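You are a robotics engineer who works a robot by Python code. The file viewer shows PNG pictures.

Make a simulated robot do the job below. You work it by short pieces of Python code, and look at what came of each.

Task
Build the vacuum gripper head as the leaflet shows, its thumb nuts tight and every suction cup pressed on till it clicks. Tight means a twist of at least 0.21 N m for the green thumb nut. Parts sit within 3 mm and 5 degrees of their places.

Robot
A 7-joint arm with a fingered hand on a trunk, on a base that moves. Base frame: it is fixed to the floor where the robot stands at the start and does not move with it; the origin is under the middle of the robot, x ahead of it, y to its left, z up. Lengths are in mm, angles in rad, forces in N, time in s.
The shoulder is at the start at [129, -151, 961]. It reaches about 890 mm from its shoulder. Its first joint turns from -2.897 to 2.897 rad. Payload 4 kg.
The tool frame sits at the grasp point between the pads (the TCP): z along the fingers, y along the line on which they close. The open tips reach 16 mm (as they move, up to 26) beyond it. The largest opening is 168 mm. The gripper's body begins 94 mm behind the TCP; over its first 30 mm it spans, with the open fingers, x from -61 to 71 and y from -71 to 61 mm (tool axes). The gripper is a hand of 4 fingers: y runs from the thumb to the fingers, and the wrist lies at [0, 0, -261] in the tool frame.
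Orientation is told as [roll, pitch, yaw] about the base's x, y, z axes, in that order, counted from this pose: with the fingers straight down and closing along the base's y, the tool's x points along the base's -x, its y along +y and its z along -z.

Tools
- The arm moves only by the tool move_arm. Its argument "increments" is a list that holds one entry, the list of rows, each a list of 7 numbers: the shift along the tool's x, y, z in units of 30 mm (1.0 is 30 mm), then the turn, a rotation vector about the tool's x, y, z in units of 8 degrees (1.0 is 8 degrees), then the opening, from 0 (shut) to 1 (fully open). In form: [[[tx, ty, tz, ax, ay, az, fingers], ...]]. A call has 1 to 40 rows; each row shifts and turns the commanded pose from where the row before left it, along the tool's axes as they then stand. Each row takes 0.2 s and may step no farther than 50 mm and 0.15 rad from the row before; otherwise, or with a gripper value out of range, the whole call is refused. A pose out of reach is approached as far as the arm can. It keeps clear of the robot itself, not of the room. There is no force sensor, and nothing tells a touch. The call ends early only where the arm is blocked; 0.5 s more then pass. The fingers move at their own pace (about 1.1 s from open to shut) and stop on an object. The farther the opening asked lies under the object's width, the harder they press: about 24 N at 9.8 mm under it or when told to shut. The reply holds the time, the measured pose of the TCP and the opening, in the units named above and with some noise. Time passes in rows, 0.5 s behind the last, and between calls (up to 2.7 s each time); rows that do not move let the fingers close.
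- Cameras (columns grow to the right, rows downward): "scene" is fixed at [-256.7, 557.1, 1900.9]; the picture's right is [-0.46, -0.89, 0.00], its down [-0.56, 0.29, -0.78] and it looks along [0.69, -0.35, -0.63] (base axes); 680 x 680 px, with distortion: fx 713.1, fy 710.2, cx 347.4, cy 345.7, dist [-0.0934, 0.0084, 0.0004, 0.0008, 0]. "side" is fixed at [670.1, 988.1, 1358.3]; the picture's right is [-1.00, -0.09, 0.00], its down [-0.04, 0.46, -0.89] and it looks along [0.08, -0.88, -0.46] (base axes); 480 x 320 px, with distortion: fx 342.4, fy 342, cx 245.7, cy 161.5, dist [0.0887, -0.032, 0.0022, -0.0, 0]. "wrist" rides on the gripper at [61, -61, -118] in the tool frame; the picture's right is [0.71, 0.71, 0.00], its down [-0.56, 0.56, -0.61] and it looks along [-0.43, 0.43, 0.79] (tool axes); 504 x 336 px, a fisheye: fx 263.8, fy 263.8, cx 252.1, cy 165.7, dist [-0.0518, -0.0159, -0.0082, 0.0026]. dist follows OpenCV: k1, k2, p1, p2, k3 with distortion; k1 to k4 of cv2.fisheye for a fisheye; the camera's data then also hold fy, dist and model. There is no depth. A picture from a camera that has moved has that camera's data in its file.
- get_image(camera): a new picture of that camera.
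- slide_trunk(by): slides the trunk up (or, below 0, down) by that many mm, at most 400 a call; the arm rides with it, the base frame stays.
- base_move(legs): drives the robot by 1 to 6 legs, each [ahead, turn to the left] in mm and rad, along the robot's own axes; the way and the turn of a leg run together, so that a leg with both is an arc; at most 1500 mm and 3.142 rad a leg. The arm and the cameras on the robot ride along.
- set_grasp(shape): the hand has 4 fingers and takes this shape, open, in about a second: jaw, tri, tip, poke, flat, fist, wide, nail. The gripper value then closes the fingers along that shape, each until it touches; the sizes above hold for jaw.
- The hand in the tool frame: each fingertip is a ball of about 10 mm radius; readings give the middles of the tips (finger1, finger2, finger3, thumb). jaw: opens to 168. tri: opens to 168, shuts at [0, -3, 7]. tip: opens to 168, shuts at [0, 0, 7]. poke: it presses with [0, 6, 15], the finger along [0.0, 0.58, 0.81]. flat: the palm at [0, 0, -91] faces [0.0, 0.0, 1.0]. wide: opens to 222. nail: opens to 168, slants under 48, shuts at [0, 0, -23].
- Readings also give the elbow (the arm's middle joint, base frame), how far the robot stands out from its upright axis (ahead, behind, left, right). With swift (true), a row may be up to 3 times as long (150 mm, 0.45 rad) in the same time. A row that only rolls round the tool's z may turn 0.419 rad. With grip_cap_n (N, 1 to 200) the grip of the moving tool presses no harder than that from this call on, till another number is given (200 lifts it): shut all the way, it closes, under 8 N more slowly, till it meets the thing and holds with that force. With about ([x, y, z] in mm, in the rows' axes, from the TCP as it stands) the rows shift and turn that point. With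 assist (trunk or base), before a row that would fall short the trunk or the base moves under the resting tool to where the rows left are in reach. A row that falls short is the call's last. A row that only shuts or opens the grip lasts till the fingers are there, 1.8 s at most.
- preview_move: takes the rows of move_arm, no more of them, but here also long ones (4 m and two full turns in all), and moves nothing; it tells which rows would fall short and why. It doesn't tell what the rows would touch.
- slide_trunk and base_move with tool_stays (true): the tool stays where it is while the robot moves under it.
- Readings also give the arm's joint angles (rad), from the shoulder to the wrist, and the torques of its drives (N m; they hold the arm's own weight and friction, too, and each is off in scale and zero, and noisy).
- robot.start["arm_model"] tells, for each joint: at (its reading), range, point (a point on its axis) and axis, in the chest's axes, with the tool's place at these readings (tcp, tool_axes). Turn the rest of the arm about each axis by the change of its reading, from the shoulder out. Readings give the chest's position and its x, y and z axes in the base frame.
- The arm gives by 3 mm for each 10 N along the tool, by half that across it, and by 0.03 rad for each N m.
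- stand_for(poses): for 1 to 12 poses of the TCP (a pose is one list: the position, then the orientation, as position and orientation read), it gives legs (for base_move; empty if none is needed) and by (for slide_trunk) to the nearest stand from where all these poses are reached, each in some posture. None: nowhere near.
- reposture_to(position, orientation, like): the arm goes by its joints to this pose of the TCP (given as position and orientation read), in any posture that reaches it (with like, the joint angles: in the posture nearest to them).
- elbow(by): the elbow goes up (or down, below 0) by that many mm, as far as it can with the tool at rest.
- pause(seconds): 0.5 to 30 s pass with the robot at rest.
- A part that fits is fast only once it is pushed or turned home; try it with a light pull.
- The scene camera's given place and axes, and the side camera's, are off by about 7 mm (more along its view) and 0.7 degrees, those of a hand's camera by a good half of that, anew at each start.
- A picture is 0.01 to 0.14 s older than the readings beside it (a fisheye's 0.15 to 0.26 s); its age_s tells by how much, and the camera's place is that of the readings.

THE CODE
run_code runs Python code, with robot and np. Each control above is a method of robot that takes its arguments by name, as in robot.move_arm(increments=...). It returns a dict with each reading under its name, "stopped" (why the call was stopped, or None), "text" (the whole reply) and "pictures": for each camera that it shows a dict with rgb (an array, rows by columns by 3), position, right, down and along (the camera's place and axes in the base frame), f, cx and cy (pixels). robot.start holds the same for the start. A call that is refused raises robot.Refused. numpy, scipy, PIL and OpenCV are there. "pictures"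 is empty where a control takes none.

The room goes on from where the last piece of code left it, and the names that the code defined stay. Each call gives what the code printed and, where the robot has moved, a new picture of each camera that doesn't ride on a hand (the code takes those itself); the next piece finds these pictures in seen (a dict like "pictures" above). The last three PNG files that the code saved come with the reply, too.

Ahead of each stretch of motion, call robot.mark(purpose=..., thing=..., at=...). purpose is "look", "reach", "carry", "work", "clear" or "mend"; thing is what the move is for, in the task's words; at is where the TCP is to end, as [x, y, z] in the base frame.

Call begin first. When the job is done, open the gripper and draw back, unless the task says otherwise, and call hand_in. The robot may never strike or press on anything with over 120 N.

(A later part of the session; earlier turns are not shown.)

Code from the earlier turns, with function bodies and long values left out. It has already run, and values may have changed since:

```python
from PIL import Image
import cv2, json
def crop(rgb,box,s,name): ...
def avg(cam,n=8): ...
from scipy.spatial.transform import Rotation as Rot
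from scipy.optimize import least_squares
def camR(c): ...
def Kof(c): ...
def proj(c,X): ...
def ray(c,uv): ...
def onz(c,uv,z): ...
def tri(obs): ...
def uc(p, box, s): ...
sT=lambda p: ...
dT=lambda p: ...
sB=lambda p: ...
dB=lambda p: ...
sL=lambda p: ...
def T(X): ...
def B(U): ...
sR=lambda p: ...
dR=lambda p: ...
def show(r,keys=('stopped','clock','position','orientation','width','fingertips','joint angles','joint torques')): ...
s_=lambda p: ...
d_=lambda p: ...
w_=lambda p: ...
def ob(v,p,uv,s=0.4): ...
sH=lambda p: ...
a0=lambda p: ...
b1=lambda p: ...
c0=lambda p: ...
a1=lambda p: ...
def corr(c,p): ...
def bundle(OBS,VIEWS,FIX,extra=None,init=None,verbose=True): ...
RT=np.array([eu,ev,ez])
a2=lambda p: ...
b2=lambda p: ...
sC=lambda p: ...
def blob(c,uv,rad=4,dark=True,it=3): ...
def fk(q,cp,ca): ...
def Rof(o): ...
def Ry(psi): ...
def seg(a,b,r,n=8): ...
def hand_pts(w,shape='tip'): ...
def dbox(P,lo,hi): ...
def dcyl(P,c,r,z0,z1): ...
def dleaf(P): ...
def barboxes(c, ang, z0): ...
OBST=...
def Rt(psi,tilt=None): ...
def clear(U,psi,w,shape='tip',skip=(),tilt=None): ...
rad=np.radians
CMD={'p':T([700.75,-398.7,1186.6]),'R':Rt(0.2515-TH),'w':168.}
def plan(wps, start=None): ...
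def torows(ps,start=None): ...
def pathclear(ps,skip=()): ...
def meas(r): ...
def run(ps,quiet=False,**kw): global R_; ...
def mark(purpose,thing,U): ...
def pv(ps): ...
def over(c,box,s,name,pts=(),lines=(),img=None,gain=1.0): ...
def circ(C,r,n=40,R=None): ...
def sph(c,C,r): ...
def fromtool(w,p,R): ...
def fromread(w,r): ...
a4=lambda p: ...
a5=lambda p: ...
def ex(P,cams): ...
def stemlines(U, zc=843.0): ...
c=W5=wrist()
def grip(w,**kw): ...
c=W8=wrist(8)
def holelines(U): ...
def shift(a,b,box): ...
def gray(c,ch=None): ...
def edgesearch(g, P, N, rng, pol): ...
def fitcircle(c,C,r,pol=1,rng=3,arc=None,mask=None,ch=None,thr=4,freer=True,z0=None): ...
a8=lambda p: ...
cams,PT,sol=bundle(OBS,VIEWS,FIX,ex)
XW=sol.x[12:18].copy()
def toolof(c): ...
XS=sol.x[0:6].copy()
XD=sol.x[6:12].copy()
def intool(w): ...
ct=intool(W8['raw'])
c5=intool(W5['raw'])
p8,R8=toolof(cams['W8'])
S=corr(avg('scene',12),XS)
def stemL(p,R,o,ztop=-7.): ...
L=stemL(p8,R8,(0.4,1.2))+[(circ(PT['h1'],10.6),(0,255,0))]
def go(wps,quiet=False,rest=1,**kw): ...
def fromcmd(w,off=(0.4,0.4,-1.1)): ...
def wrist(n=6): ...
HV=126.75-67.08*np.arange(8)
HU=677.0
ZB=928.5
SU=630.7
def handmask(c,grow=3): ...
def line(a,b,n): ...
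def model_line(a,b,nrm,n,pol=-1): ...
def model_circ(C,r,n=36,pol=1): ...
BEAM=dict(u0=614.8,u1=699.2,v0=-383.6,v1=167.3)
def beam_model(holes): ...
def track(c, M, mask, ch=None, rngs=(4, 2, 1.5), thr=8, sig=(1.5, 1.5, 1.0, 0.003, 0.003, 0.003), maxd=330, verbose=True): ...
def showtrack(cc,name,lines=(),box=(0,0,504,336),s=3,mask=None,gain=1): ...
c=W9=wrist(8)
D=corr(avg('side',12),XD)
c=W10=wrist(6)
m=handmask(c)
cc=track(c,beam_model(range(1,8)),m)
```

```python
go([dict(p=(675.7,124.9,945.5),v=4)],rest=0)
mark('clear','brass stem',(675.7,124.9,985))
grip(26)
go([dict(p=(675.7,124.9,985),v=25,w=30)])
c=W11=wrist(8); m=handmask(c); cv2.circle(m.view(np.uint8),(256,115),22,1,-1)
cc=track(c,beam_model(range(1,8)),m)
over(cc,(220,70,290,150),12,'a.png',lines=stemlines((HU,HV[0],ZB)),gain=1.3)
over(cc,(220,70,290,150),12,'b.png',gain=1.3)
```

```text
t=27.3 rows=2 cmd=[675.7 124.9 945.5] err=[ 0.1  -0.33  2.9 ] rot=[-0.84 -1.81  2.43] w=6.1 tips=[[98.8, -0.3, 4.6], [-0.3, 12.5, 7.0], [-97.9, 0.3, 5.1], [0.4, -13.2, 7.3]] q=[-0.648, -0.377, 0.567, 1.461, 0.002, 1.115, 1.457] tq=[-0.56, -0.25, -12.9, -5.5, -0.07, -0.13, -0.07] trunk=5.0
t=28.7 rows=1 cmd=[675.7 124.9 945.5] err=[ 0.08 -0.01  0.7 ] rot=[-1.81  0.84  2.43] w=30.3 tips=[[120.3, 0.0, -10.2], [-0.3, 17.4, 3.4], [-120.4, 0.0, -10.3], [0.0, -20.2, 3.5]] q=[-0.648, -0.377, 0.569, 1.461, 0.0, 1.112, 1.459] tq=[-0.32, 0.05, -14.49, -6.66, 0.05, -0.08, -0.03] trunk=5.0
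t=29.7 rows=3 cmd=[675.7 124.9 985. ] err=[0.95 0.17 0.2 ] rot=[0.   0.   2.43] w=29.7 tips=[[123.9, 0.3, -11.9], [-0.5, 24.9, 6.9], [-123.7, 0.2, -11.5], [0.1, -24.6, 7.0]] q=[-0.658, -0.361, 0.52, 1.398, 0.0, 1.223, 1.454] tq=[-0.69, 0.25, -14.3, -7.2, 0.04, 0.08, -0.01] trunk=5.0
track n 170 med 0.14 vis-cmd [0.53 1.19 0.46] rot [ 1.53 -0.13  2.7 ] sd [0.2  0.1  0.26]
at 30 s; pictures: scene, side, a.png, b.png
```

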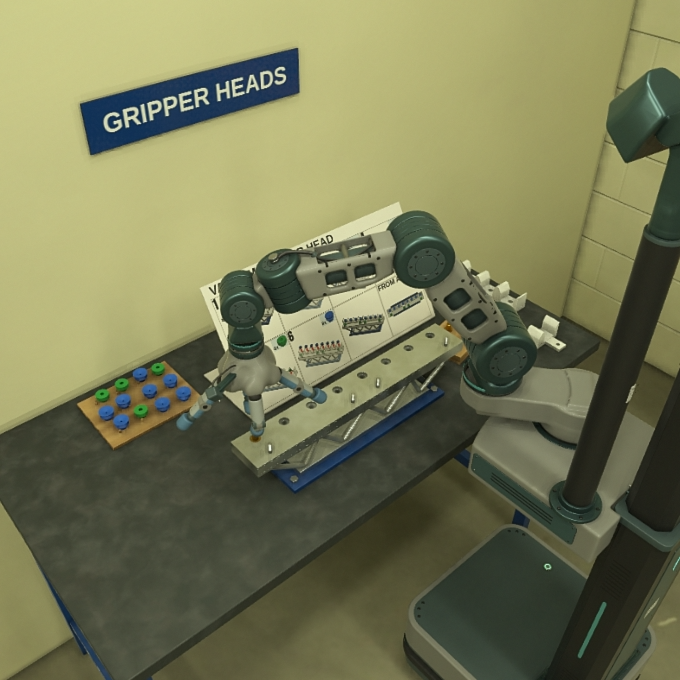

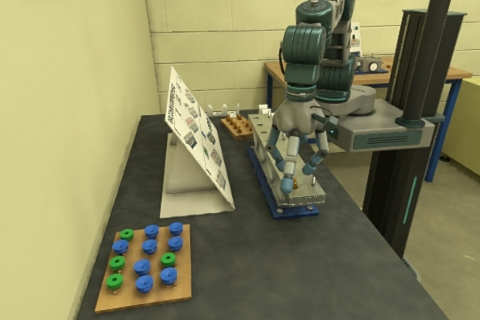

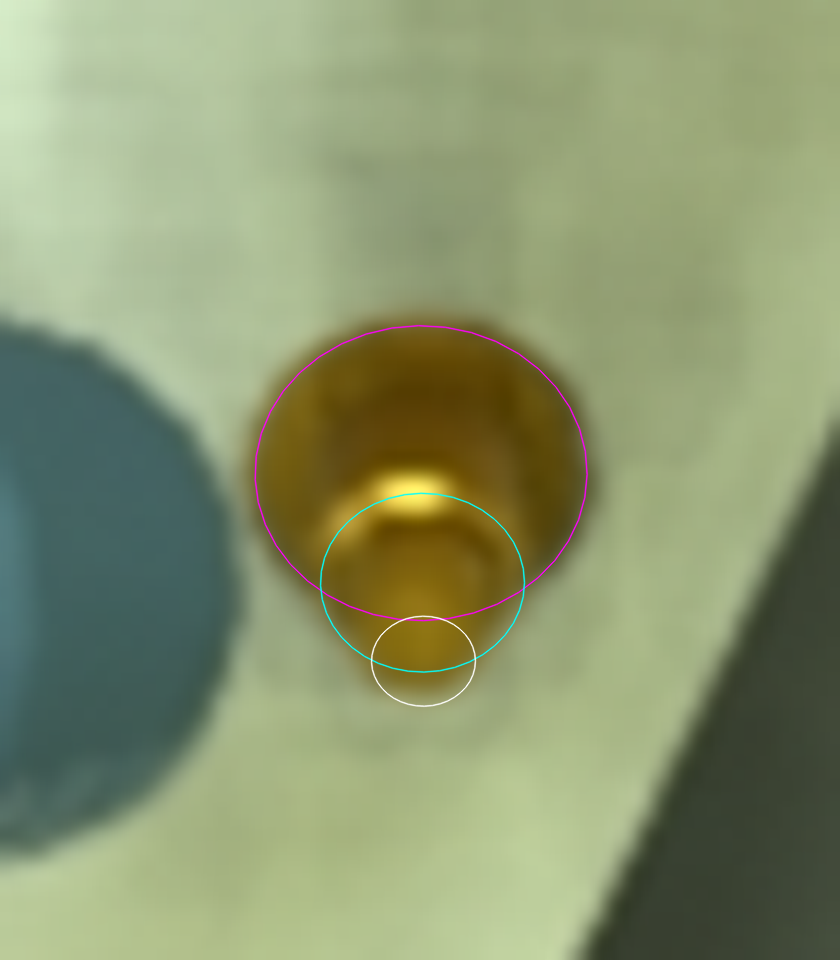

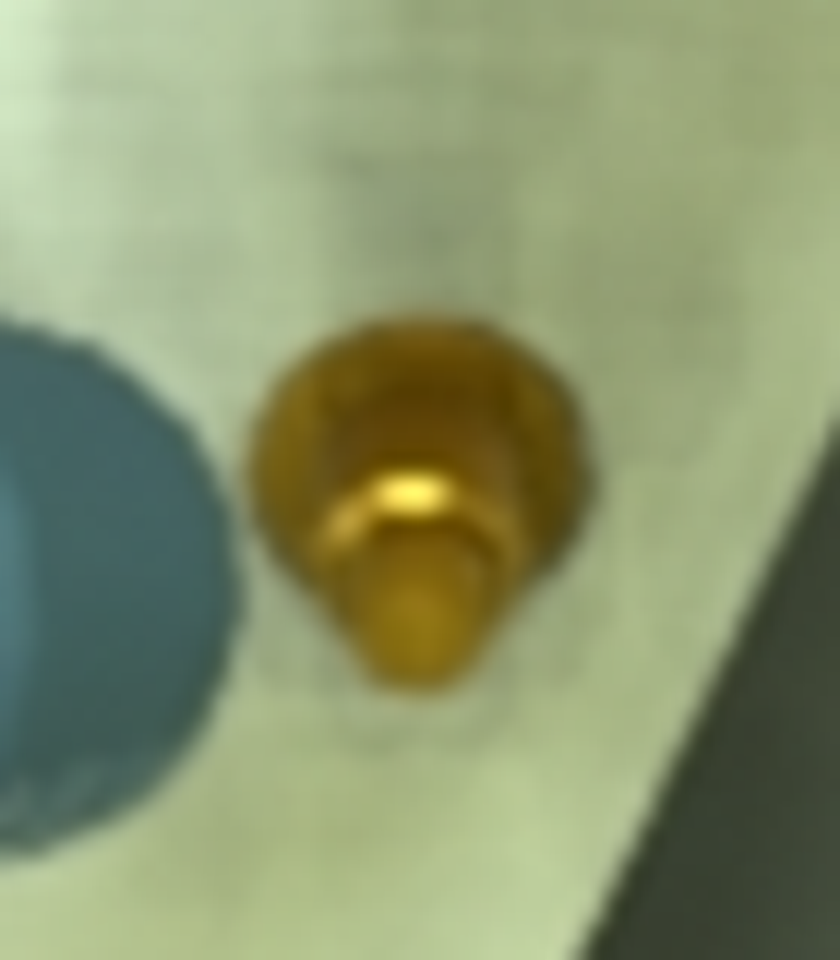

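```python
IDLE=[0.]
def hand_pts(w,shape='tip',idle=None):
    idle=IDLE[0] if idle is None else idle
    pts=[]; t=max(w,6)/2+9.5
    def fing(d,t):
        d=np.array(d,float); k=44+0.37*(t-5); kz=-36-0.0015*(t-13)**2
        kn=d*k+[0,0,kz]; tp=d*t+[0,0,7]; a=(tp-kn)/np.linalg.norm(tp-kn)
        return seg(d*44+[0,0,-91],kn,12.5,5)+seg(kn,tp-a*18,10.5,4)+seg(tp-a*11,tp-a*2,12.5,3)
    for s in(1,-1):
        pts+=fing([0,s,0],t)
        if shape=='tip':
            tp=np.array([s*(124-27*idle),0,-13+19*idle]); kn=np.array([s*(86-8*idle),0,-53+9*idle])
            pts+=seg([s*44,0,-91],kn,12.5,6)+seg(kn,tp,12,7)
        else: pts+=fing([s,0,0],t)
        pts+=[(s*38,0,-118,25),(0,s*38,-118,25)]
    pts+=[(64,-64,-130,18),(0,0,-170,45),(0,0,-220,50),(0,0,-270,65)]
    return np.array(pts)
# tray grid from the measured stems
ks=['sF1','sF2','sF3','sN1','sN2','sN3']; A=np.array([[1,int(k[2])-1,k[1]=='F'] for k in ks],float); Y=np.array([T(PT[k])[:2] for k in ks])
co=np.linalg.lstsq(A,Y,rcond=None)[0]; print(co,(A@co-Y).ravel())
ST={f'{a}{i+1}':np.array([1,i,a=='F'])@co for a in 'FN' for i in range(4)}
print('F4 seen',T(onz(cams['W4'],w_((1090,25)),865.6)),ST['F4'],ST['N4'])
OBST.update(beam=lambda P:dbox(P,(614.8,-383.6,910),(699.2,167.3,928.5)),barA=barboxes((579.2,-552.5),0,816),barB=barboxes((820,-706.5),-np.pi/2,816))
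for i in(0,3,4,7): OBST[f'stud{i}']=(lambda P,i=i:dcyl(P,(SU,HV[i]-.5),4,928,951))
def stemob(s,z): return lambda P:np.minimum(dcyl(P,s,6,z,z+15),dcyl(P,s,4,z,z+23))
for k,s in ST.items():
    if k!='N2': OBST[k]=stemob(s,843)
OBST['p0']=stemob((HU,HV[0]),928)
angs=range(-150,-94,5)
left=[k for k in ST if k!='N2']
for k in left:
    out=[]
    for a in angs:
        IDLE[0]=0; c1=clear((*ST[k],861),rad(a),28,skip=(k,)); IDLE[0]=.5; c2=clear((*ST[k],866),rad(a),8,skip=(k,)); IDLE[0]=1; c3=clear((*ST[k],880),rad(a),8,skip=(k,))
        out.append((a,)+min(c1,c2,c3))
    print(k,out)
IDLE[0]=1
for i in (1,2,3,4,5,6,7): print(i,[(a,)+min(clear((HU,HV[i],948),rad(a),8,skip=('beam','truss')),clear((HU,HV[i],948),rad(a),28,skip=('beam','truss'))) for a in range(-125,-94,5)])
IDLE[0]=0
```

```text
[[ 703.42 -576.44]
 [  -9.32   43.79]
 [  48.68   10.79]] [ 0.42 -0.31 -0.33  0.29 -0.08  0.02 -0.28  0.21  0.06 -0.08  0.22 -0.13]
F4 seen [[ 724.04 -434.24  865.6 ]] [ 724.13 -434.27] [ 675.46 -445.06]
F1 [(-150, -11, 'leaf'), (-145, -12, 'leaf'), (-140, -10, 'leaf'), (-135, -10, 'leaf'), (-130, -9, 'leaf'), (-125, -1, 'leaf'), (-120, 5, 'barB'), (-115, 5, 'barB'), (-110, 11, 'barB'), (-105, 10, 'N1'), (-100, 8, 'N1'), (-95, 0, 'barB')]
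F2 [(-150, -10, 'leaf'), (-145, -12, 'leaf'), (-140, -10, 'leaf'), (-135, -8, 'leaf'), (-130, -1, 'leaf'), (-125, 7, 'leaf'), (-120, 14, 'leaf'), (-115, 17, 'N3'), (-110, 17, 'N3'), (-105, 19, 'N3'), (-100, 21, 'F4'), (-95, 14, 'F4')]
F3 [(-150, -9, 'leaf'), (-145, -12, 'leaf'), (-140, -6, 'leaf'), (-135, 0, 'leaf'), (-130, 7, 'leaf'), (-125, 13, 'F4'), (-120, 9, 'N1'), (-115, 1, 'N1'), (-110, -5, 'N1'), (-105, -6, 'N1'), (-100, 0, 'N1'), (-95, 6, 'N3')]
F4 [(-150, -9, 'leaf'), (-145, -4, 'leaf'), (-140, 1, 'beam'), (-135, 3, 'beam'), (-130, 7, 'beam'), (-125, 10, 'beam'), (-120, 14, 'beam'), (-115, 14, 'N4'), (-110, 12, 'N4'), (-105, 10, 'N4'), (-100, 6, 'N1'), (-95, 6, 'N4')]
N1 [(-150, 2, 'barA'), (-145, 11, 'barA'), (-140, 18, 'barA'), (-135, 15, 'barA'), (-130, 15, 'F2'), (-125, 15, 'F2'), (-120, 9, 'F3'), (-115, 1, 'F3'), (-110, -5, 'F3'), (-105, -6, 'F3'), (-100, -7, 'barB'), (-95, -5, 'barB')]
N3 [(-150, -5, 'barA'), (-145, -8, 'barA'), (-140, -6, 'barA'), (-135, 3, 'barA'), (-130, 10, 'N4'), (-125, 13, 'N4'), (-120, 15, 'N4'), (-115, 14, 'F3'), (-110, 12, 'F3'), (-105, 6, 'beam'), (-100, 1, 'beam'), (-95, 0, 'beam')]
N4 [(-150, -2, 'barA'), (-145, 3, 'barA'), (-140, 6, 'N3'), (-135, 7, 'barA'), (-130, 1, 'barA'), (-125, -1, 'barA'), (-120, -2, 'beam'), (-115, -7, 'beam'), (-110, -12, 'beam'), (-105, -12, 'beam'), (-100, -12, 'beam'), (-95, -12, 'beam')]
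1 [(-125, 34, 'stud0'), (-120, 31, 'p0'), (-115, 26, 'p0'), (-110, 21, 'p0'), (-105, 16, 'p0'), (-100, 12, 'p0'), (-95, 10, 'p0')]
2 [(-125, -4, 'stud3'), (-120, -2, 'stud3'), (-115, 3, 'stud3'), (-110, 9, 'stud3'), (-105, 15, 'stud3'), (-100, 22, 'stud3'), (-95, 20, 'p0')]
3 [(-125, -4, 'stud4'), (-120, -2, 'stud4'), (-115, 3, 'stud4'), (-110, 5, 'stud3'), (-105, 3, 'stud3'), (-100, 2, 'stud3'), (-95, 1, 'stud3')]
4 [(-125, 12, 'stud4'), (-120, 9, 'stud4'), (-115, 7, 'stud4'), (-110, 5, 'stud4'), (-105, 3, 'stud4'), (-100, 2, 'stud4'), (-95, 1, 'stud4')]
5 [(-125, 34, 'stud4'), (-120, 35, 'stud7'), (-115, 31, 'stud7'), (-110, 29, 'stud7'), (-105, 30, 'stud7'), (-100, 33, 'stud7'), (-95, 38, 'stud7')]
6 [(-125, -4, 'stud7'), (-120, -2, 'stud7'), (-115, 3, 'stud7'), (-110, 9, 'stud7'), (-105, 15, 'stud7'), (-100, 22, 'stud7'), (-95, 29, 'stud7')]
7 [(-125, 12, 'stud7'), (-120, 9, 'stud7'), (-115, 7, 'stud7'), (-110, 5, 'stud7'), (-105, 3, 'stud7'), (-100, 2, 'stud7'), (-95, 1, 'stud7')]
at 30 s; pictures: none, as the robot has not moved
```

```python
ZG=862.
def pick_stem(k,psi,dry=False):
    R=Rt(rad(psi)); g=np.r_[ST[k],ZG]-[0.3,0.4,0]-R@[0.3,0.8,0]; o=OBST.pop(k)
    s=CMD['p']
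    IDLE[0]=0
    ps=plan([dict(p=(s[0],s[1],max(s[2],1000)),b=25,w=28)]*int(s[2]<995)+[dict(p=(g[0],g[1],1000),psi=rad(psi),b=60,w=28),dict(p=(g[0],g[1],885),v=45),dict(p=g,v=16,w=26)])
    print(k,'reach',len(ps),pathclear(ps))
    if dry: OBST[k]=o; return
    assert pathclear(ps)[0]>1
    ps+=[dict(ps[-1]),dict(ps[-1],w=0)]
    mark('reach','brass stem',g); run(ps,quiet=True,grip_cap_n=12)
    print(' gripped w',R_['width'],'err',meas(R_)[0]-CMD['p'],R_['fingertips'])
def carry_stem(i,psi,zh=972):
    s=CMD['p']; R=Rt(rad(psi)); h=np.array([HU,HV[i],zh])-[0.4,1.0,0]-R@[0.6,0.6,0]
    ps=plan([dict(p=s+[0,0,20],v=9),dict(p=(s[0],s[1],1008),b=50),dict(p=(h[0],h[1],1008),psi=rad(psi),b=30),dict(p=h,v=22)])
    IDLE[0]=1; print(' carry',len(ps),pathclear(ps[3:])); IDLE[0]=0
    ps+=[dict(ps[-1])]
    mark('carry','brass stem',(h[0],h[1],948)); run(ps,quiet=True)
def look_stem(i,name='a.png',zt=-4.7):
    c=wrist(6); m=handmask(c); cv2.circle(m.view(np.uint8),(256,142),22,1,-1)
    cc=track(c,beam_model(range(i,8)),m)
    ct=intool(c['raw']); g=c['f64']@[1,0.3,-1.3]
    f=fitcircle(ct,[0.9,0.9,zt],3.2,pol=-1,rng=3.5,ch=(1,0,-1),arc=[(20,160)],freer=False)
    f2=fitcircle(ct,[f['C'][0],f['C'][1],zt+22.3],10,pol=1,rng=2,arc=[(300,20)],freer=False,thr=2)
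    o=f['C'][:2]-[0.2,0.3]
    e=cc['U']+cc['RT']@[o[0],o[1],zt+41.5]-[HU,HV[i],ZB]
    print(' w',R_['width'],'top',f['C'],f['n'],'collar',f2 and (f2['C'],f2['n']),'pin-hole',e)
    over(cc,(205,85,305,185),8,name,lines=stemL(*toolof(cc),o,zt)+[(circ(B([HU,HV[i],ZB]),10.6),(0,255,0))],gain=1.5)
    return cc,e
pick_stem('N1',-128); carry_stem(1,-118); cc,e=look_stem(1); showtrack(cc,'b.png')
```

```text
N1 reach 21 (18.5, 'barA', 20)
 gripped w 8.5 err [-0.2 -0.2  0. ] [[112.1, 0.6, -2.7], [0.1, 14.9, 6.6], [-111.9, -0.2, -2.4], [0.0, -11.3, 5.8]]
 carry 22 (25.5, 'beam', 18)
track n 183 med 0.13 vis-cmd [0.62 1.29 0.02] rot [-0.18  0.03 -0.37] sd [0.16 0.16 0.18]
 w 8.5 top [ 1.37  2.87 -4.7 ] 30 collar (array([ 2.12,  0.96, 17.6 ]), 14) pin-hole [ 2.23 -0.14  6.72]
at 41 s; pictures: scene, side, a.png, b.png
```

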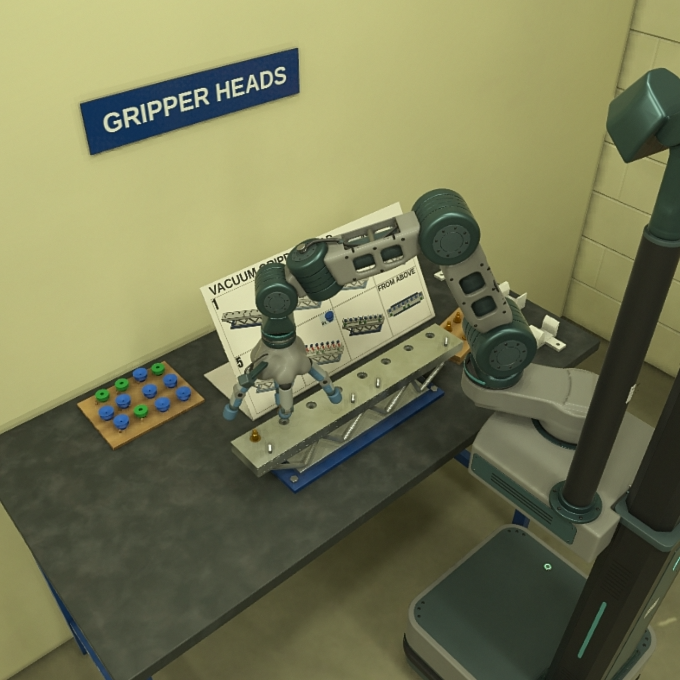

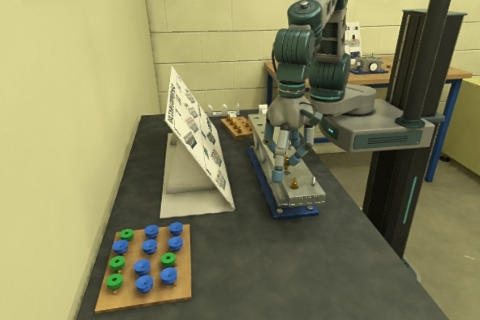

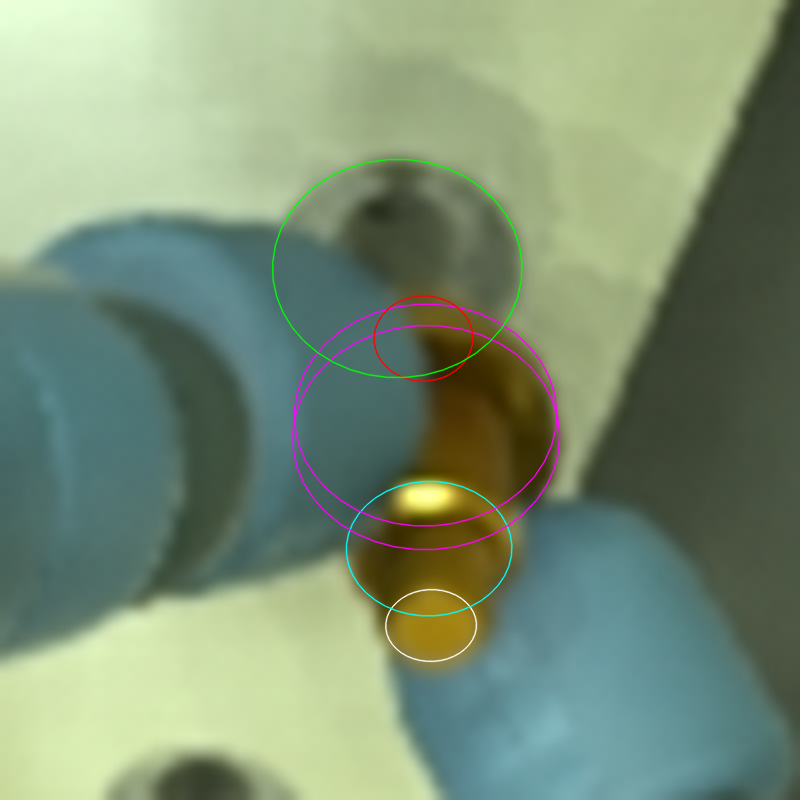

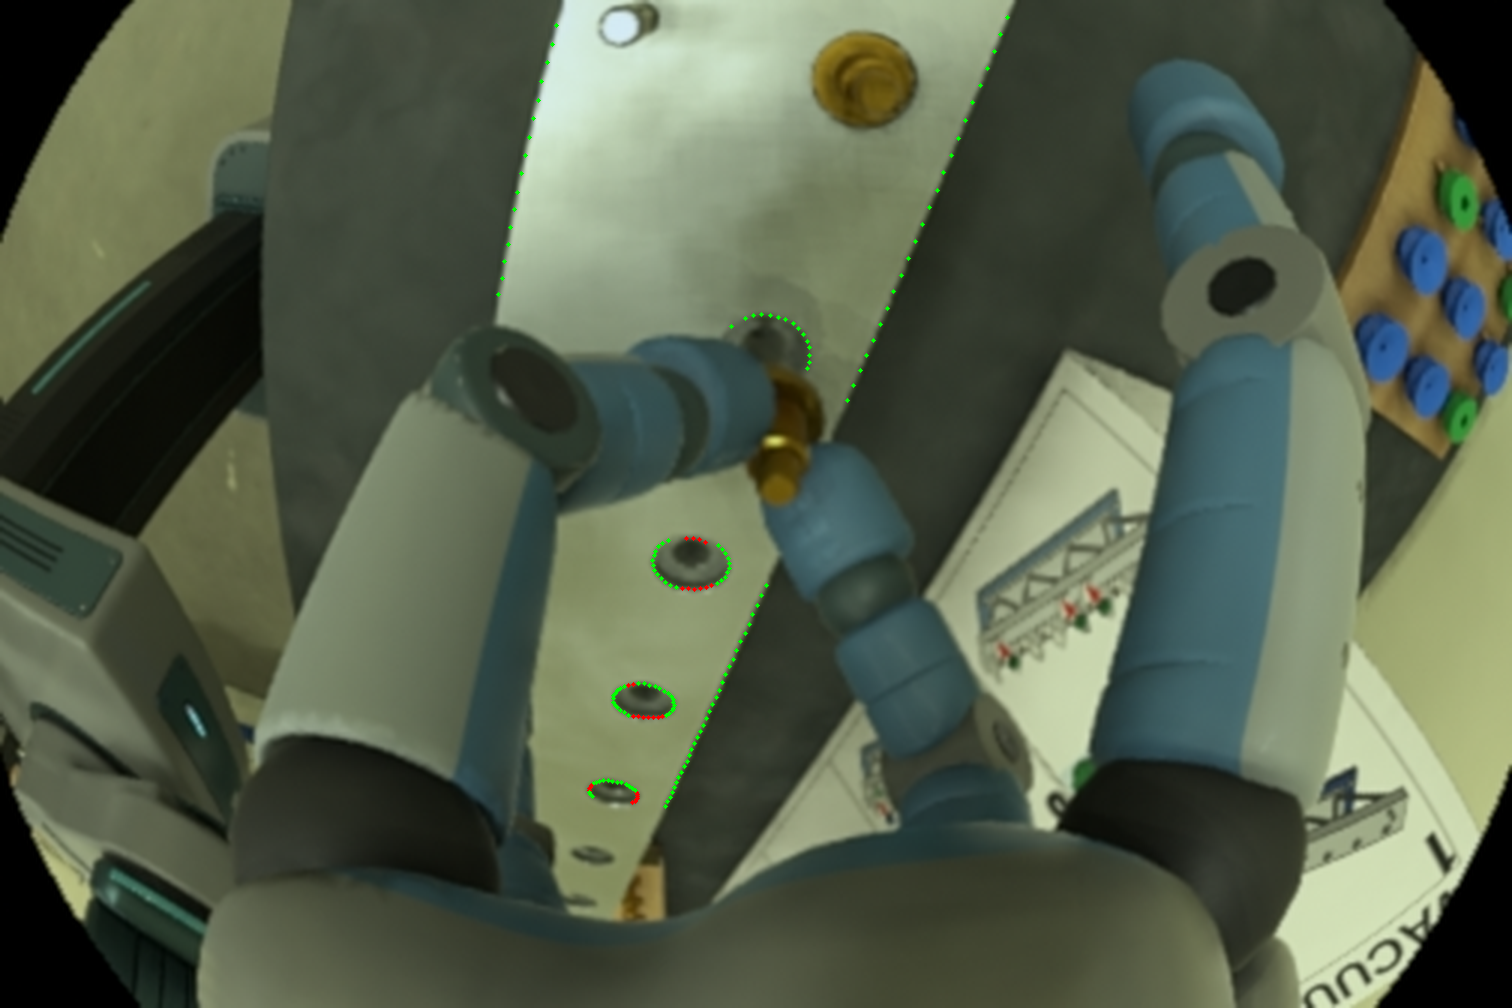

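```python
def seat_stem(i,e,cc):
    s=CMD['p']; h=s-[e[0],e[1],0]; assert np.hypot(*e[:2])<5
    t0=np.array(R_['joint torques'])
    mark('carry','brass stem',(h[0],h[1],948))
    go([dict(p=(h[0],h[1],s[2]-6),v=6),dict(p=(h[0],h[1],956),v=4),dict(p=(h[0],h[1],948),v=6)],quiet=True,rest=0)
    err=meas(R_)[0]-CMD['p']; dt=np.array(R_['joint torques'])-t0
    print(' seated err',err,'dtq',dt,'w',R_['width'],R_['fingertips'])
    assert err[2]<4.5
    mark('clear','brass stem',(h[0],h[1],1000))
    grip(23,quiet=True)
    OBST[f'p{i}']=stemob((HU,HV[i]),928)
seat_stem(1,e,cc)
def pick_stem(k,psi,dry=False):
    R=Rt(rad(psi)); g=np.r_[ST[k],ZG]-[0.3,0.4,0]-R@[0.3,0.8,0]; o=OBST.pop(k)
    s=CMD['p']; IDLE[0]=0
    ps=plan([dict(p=(s[0],s[1],970),v=22),dict(p=(s[0],s[1],1000),b=25),dict(p=(g[0],g[1],1000),psi=rad(psi),b=60,w=28),dict(p=(g[0],g[1],885),v=45),dict(p=g,v=16,w=25)])
    pc=pathclear(ps[2:]); print(k,'reach',len(ps),pc)
    if dry: OBST[k]=o; return
    assert pc[0]>1
    ps+=[dict(ps[-1]),dict(ps[-1],w=0)]
    mark('reach','brass stem',g); run(ps,quiet=True,grip_cap_n=12)
    print(' gripped w',R_['width'],'err',meas(R_)[0]-CMD['p'],R_['fingertips'])
pick_stem('F3',-116); carry_stem(2,-106); cc,e=look_stem(2); showtrack(cc,'b.png')
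```

```text
seated err [0.34 0.9  1.1 ] dtq [ 0.73 -0.36 -0.66  0.64  0.   -0.13 -0.01] w 8.5 [[98.5, 0.5, 5.1], [0.1, 12.5, 6.1], [-98.1, 0.3, 5.3], [0.0, -11.3, 5.8]]
F3 reach 18 (14.1, 'N3', 15)
 gripped w 9.8 err [-0.24 -0.39  0.6 ] [[114.0, -0.1, -4.9], [-0.3, 13.4, 6.0], [-114.6, 0.3, -5.8], [0.2, -11.8, 6.5]]
 carry 18 (20.4, 'stud3', 14)
track n 142 med 0.08 vis-cmd [-0.72  0.67  2.18] rot [-1.11  0.72  1.05] sd [0.16 0.19 0.18]
 w 9.9 top [ 1.73  2.06 -4.7 ] 30 collar (array([ 2.28,  0.6 , 17.6 ]), 13) pin-hole [0.22 0.2  8.88]
at 53 s; pictures: scene, side, a.png, b.png
```

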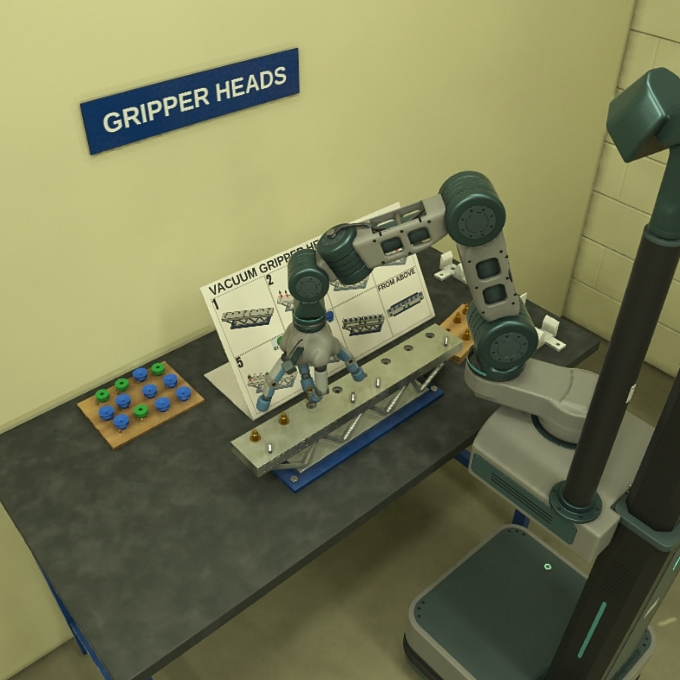

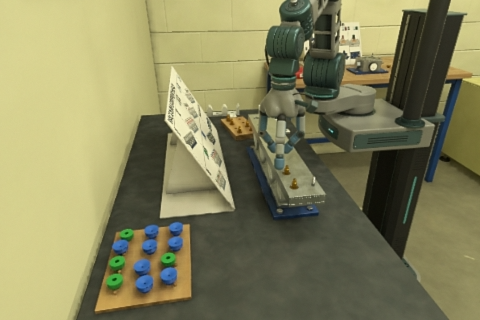

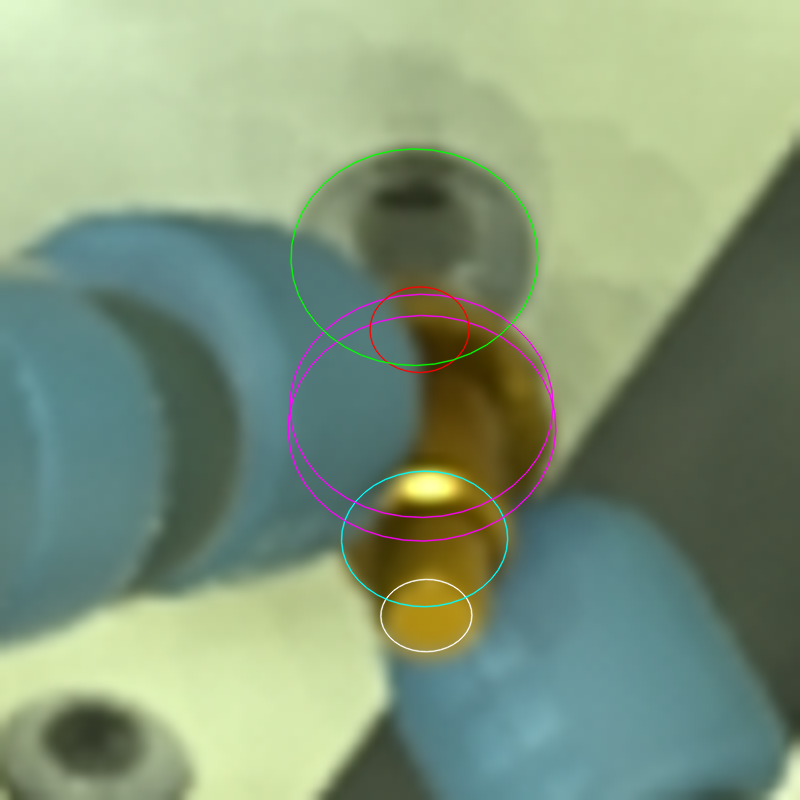

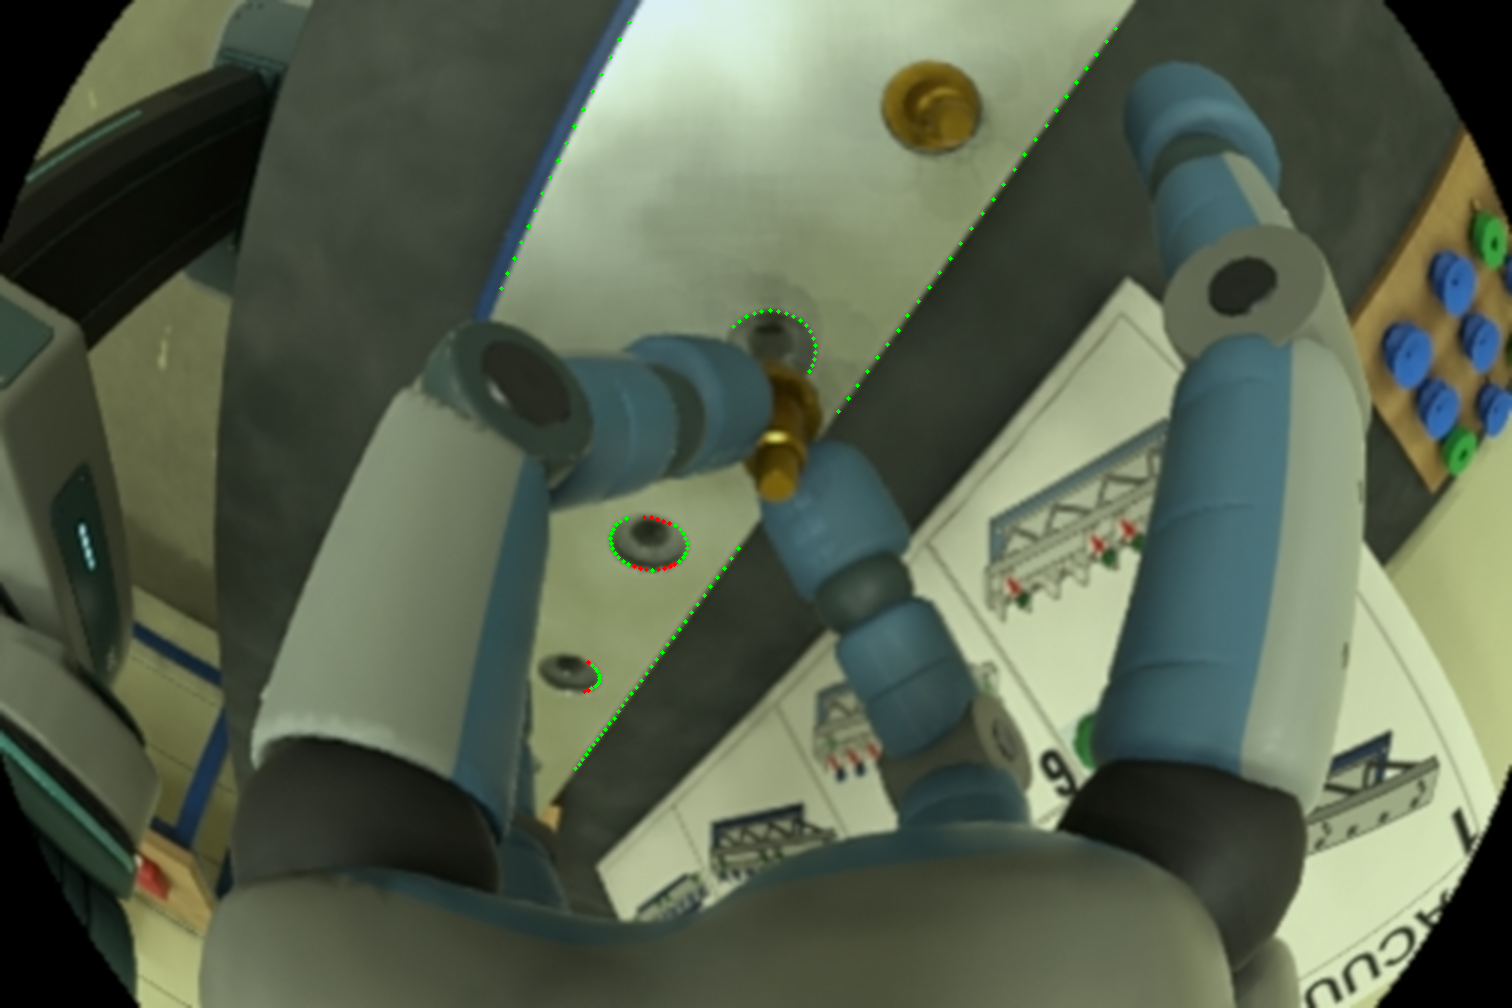

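```python
p,Rm=meas(R_); pf,Rf=fk(R_['joint angles'],R_['chest position'],R_['chest axes']); print(p-CMD['p'],T(pf)-CMD['p'],R_['joint angles'],R_['trunk travel left (down, up)'],R_['chest position'])
def wrist(n=6,off=(0.4,0.8,0.2)):
    w=avg('wrist',n); c=fromcmd(w,off); c['raw']=w; c['read']=R_; c['cmd']=dict(CMD); return c
c=wrist(8); m=handmask(c); cv2.circle(m.view(np.uint8),(256,142),22,1,-1)
for sz in(2,.5,.1):
    c2=track(c,beam_model(range(2,8)),m,sig=(1.5,1.5,sz,.003,.003,.003)); print(c2['U']+c2['RT']@[1.53,1.76,36.8]-[HU,HV[2],ZB])
showtrack(c2,'a.png',box=(140,0,390,130),s=6)
```

```text
[-1.25  0.12  0.2 ] [-0.83 -0.48  0.99] [-0.403, -0.524, 0.199, 1.918, -0.003, 1.025, 1.208] [-585.0, 5.0] [332.8, -279.6, 1101.9]
track n 142 med 0.08 vis-cmd [-0.74  0.75  2.3 ] rot [-1.25  0.91  0.97] sd [0.16 0.19 0.18]
[0.2  0.28 9.  ]
track n 142 med 0.1 vis-cmd [-0.63  0.55  1.84] rot [-1.8   0.32  0.75] sd [0.17 0.19 0.24]
[0.33 0.06 8.54]
track n 131 med 0.09 vis-cmd [-0.05  0.07  0.25] rot [-6.71 -0.88 -1.55] sd [0.16 0.18 0.1 ]
[ 0.96 -0.61  6.95]
at 53 s; pictures: a.png
```

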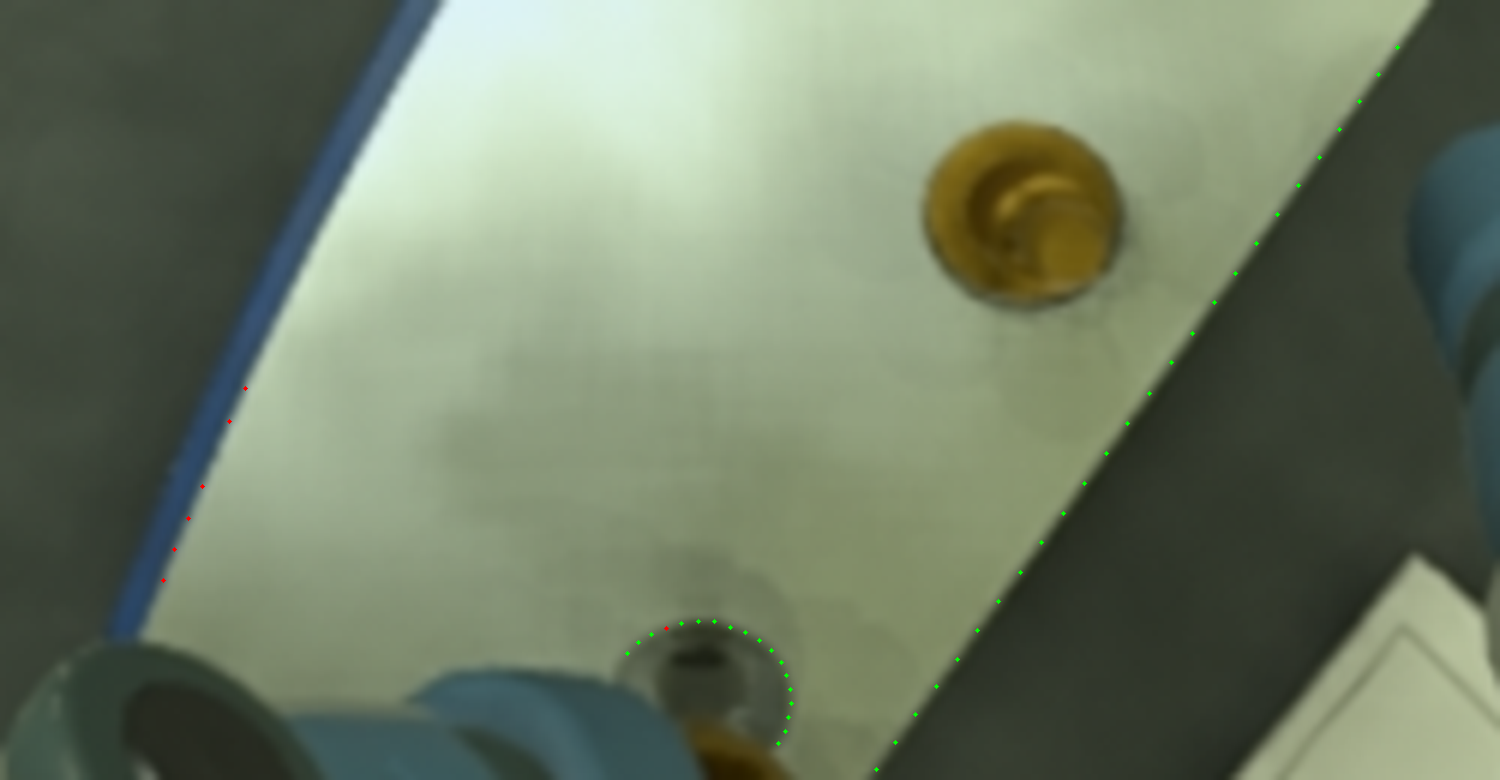

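```python
def grp(Ms): return np.vstack([np.c_[M,np.full(len(M),i)] for i,M in enumerate(Ms)])
def beam_model(holes):
    b=BEAM; M=[model_line((b['u0'],b['v0']+3,ZB),(b['u0'],b['v1']-3,ZB),(-1,0,0),130),model_line((b['u1'],b['v0']+3,ZB),(b['u1'],b['v1']-3,ZB),(1,0,0),130),
      model_line((b['u0']+3,b['v1'],ZB),(b['u1']-3,b['v1'],ZB),(0,1,0),25),model_line((b['u0']+3,b['v0'],ZB),(b['u1']-3,b['v0'],ZB),(0,-1,0),25)]
    return grp(M+[model_circ((HU,HV[i],ZB),10.5,40) for i in holes])
def track(c,M,mask,ch=None,rngs=(4,2,1.5),thr=8,sig=(1.5,1.5,0.7,.0025,.0025,.003),maxd=330,verbose=True,sb=.2):
    g=gray(c,ch); X=B(M[:,:3]); Nw=B(M[:,3:6]); G=M[:,7].astype(int); ng=G.max()+1; p0,R0_=toolof(c); x=np.zeros(6+ng); sg=np.r_[sig,np.full(ng,sb)]
    def cam(x): return corr(fromtool(c,p0+B(x[:3]),Rot.from_rotvec(B(x[3:6])).as_matrix()@R0_),XW)
    for rg in rngs:
        cc=cam(x); P=proj(cc,X); Tn=proj(cc,X+np.cross(Nw,[0,0,1.])*.1)-P; Tn/=np.linalg.norm(Tn,axis=1)[:,None]; N=np.c_[Tn[:,1],-Tn[:,0]]
        N*=np.sign(((proj(cc,X+Nw*.1)-P)*N).sum(1))[:,None]
        ok=(P[:,0]>5)&(P[:,0]<498)&(P[:,1]>5)&(P[:,1]<330)&(np.linalg.norm(X-cc['position'],axis=1)<maxd)&((X-cc['position'])@cc['along']>20)
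        ok[ok]&=~mask[np.round(P[ok,1]).astype(int),np.round(P[ok,0]).astype(int)]
        off,st=edgesearch(g,P[ok],N[ok],rg,M[ok,6]); good=st>thr; idx=np.where(ok)[0][good]; Q=P[idx]+N[idx]*off[good,None]
        ef=lambda x:((proj(cam(x),X[idx])-Q)*N[idx]).sum(1)+x[6:][G[idx]]*2
        def f(x):
            e=ef(x)/0.25; e=np.sign(e)*np.sqrt(np.log1p(e*e))*0.5
            return np.r_[e,x/sg]
        s=least_squares(f,x,x_scale=sg); x=s.x
    cc=cam(x); e=ef(x)
    p,R=toolof(cc); cc['U']=T(p); cc['RT']=RT@R; cc['Q']=Q; cc['idx']=idx; cc['e']=e; cc['bias']=x[6:]
    sd=np.sqrt(np.diag(np.linalg.inv(s.jac.T@s.jac)))
    if verbose: print('track n',len(idx),'med',np.median(np.abs(e)).round(2),'vis-cmd',cc['U']-c['cmd']['p'],'rot',Rot.from_matrix(cc['RT']@c['cmd']['R'].T).as_rotvec()*1000,'sd',sd[:3],'bias',x[6:10])
    return cc
c2=track(c,beam_model(range(8)),m); print(c2['U']+c2['RT']@[1.53,1.76,36.8]-[HU,HV[2],ZB])
for w in(W8,W9,W10):
    c3=corr(fromtool(w['raw'],B(w['cmd']['p']+[.4,.8,.2]),RT.T@w['cmd']['R']),XW); c3.update(raw=w['raw'],cmd=w['cmd']); track(c3,beam_model(range(8)),m)
```

```text
track n 189 med 0.07 vis-cmd [-0.58  0.62  1.91] rot [-2.87  0.14  0.27] sd [0.14 0.11 0.23] bias [-0.2   0.04 -0.    0.  ]
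[0.39 0.09 8.61]
track n 175 med 0.08 vis-cmd [ 0.44  1.11 -0.28] rot [-0.2  -0.2   1.66] sd [0.2  0.21 0.39] bias [0.08 0.06 0.01 0.  ]
track n 180 med 0.09 vis-cmd [0.86 1.53 0.97] rot [-0.7  -0.29  1.97] sd [0.15 0.23 0.32] bias [-0.1   0.06 -0.06 -0.  ]
track n 154 med 0.09 vis-cmd [0.19 1.58 1.58] rot [-1.44 -0.14  1.63] sd [0.14 0.23 0.3 ] bias [-0.19  0.02 -0.06  0.  ]
at 53 s; pictures: none, as the robot has not moved
```

```python
def look_stem(i,name='a.png',zt=-4.7):
    c=wrist(6); m=handmask(c); cv2.circle(m.view(np.uint8),(257,143),22,1,-1)
    cc=track(c,beam_model(range(8)),m)
    ct=intool(c['raw'])
    f=fitcircle(ct,[1.2,1.5,zt],3.2,pol=-1,rng=3.5,ch=(1,0,-1),arc=[(20,160)],freer=False)
    f2=fitcircle(ct,[f['C'][0],f['C'][1],zt+22.3],10,pol=1,rng=2,arc=[(300,20)],freer=False,thr=2)
    o=f['C'][:2]-[0.2,0.3]
    e=cc['U']+cc['RT']@[o[0],o[1],zt+41.5]-[HU,HV[i],ZB]
    ft=R_['fingertips']; cc['chk']=(f['C'][1]-(ft[1][1]+ft[3][1])/2, None if f2 is None else (f2['C']-f['C'])[:2])
    print(' w',R_['width'],'top',f['C'],f['n'],'chk',cc['chk'],'pin-hole',e)
    over(cc,(205,85,305,185),8,name,lines=stemL(*toolof(cc),o,zt)+[(circ(B([HU,HV[i],ZB]),10.6),(0,255,0))],gain=1.5)
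    return cc,e
seat_stem(2,np.array([0.4,0.05,0]),cc)
pick_stem('N3',-118); carry_stem(3,-110); cc,e=look_stem(3); showtrack(cc,'b.png')
```

```text
seated err [-0.32 -0.17  0.  ] dtq [-0.34 -0.02 -0.4   0.34  0.1  -0.03 -0.01] w 9.7 [[97.1, 0.4, 5.1], [-0.4, 11.8, 5.7], [-97.0, 0.4, 4.8], [0.2, -11.8, 6.5]]
N3 reach 17 (16.8, 'N4', 14)
 gripped w 18.5 err [-2.18 -0.78 -0.6 ] [[103.8, 0.6, 1.8], [-0.1, 10.4, 2.3], [-104.2, -0.4, 1.5], [-0.1, -13.1, 4.6]]
 carry 17 (16.0, 'stud4', 13)
track n 200 med 0.09 vis-cmd [0.6  1.5  0.66] rot [-2.5  -0.17 -3.52] sd [0.14 0.1  0.23] bias [-0.08  0.06 -0.    0.  ]
Traceback (most recent call last):
  File "code41", line 15, in <module>
    pick_stem('N3',-118); carry_stem(3,-110); cc,e=look_stem(3); showtrack(cc,'b.png')
                                                   ~~~~~~~~~^^^
  File "code41", line 7, in look_stem
    f2=fitcircle(ct,[f['C'][0],f['C'][1],zt+22.3],10,pol=1,rng=2,arc=[(300,20)],freer=False,thr=2)
                     ~^^^^^
TypeError: 'NoneType' object is not subscriptable
at 65 s; pictures: scene, side
```

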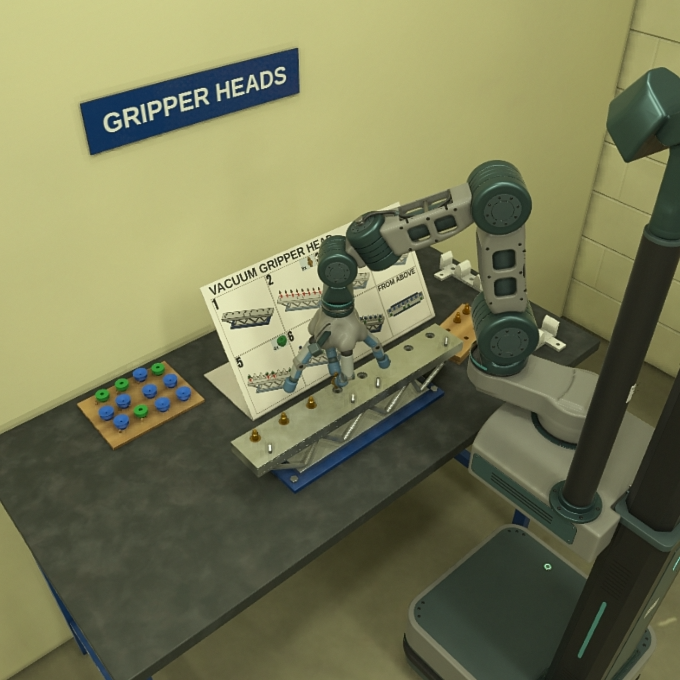

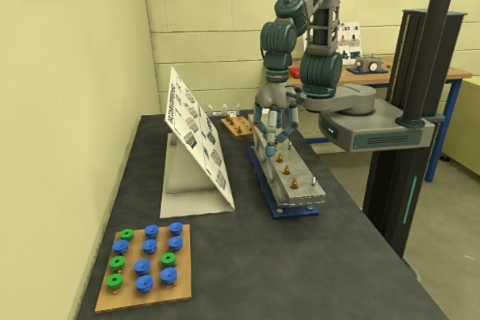

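```python
show(R_)
c=wrist(8); over(c,(170,40,370,230),6,'a.png',gain=1.5)
D=corr(avg('side',12),XD); over(D,(215,105,305,185),12,'b.png',gain=1.3)
S=corr(avg('scene',12),XS); over(S,(300,290,490,420),6,'c.png',gain=1.3)
```

```text
stopped: None; clock: 65.3; position: [673.3, 97.0, 970.6]; orientation: [0.003, -0.002, -1.672]; width: 18.4; fingertips: [[96.6, 0.5, 4.6], [-0.1, 10.4, 2.3], [-96.8, 0.0, 4.6], [-0.1, -13.1, 4.6]]; joint angles: [-0.311, -0.534, 0.047, 2.108, 0.007, 0.986, 1.19]; joint torques: [0.15, -0.17, -8.68, -6.21, -0.15, -0.08, 0.01]
at 65 s; pictures: a.png, b.png, c.png
```

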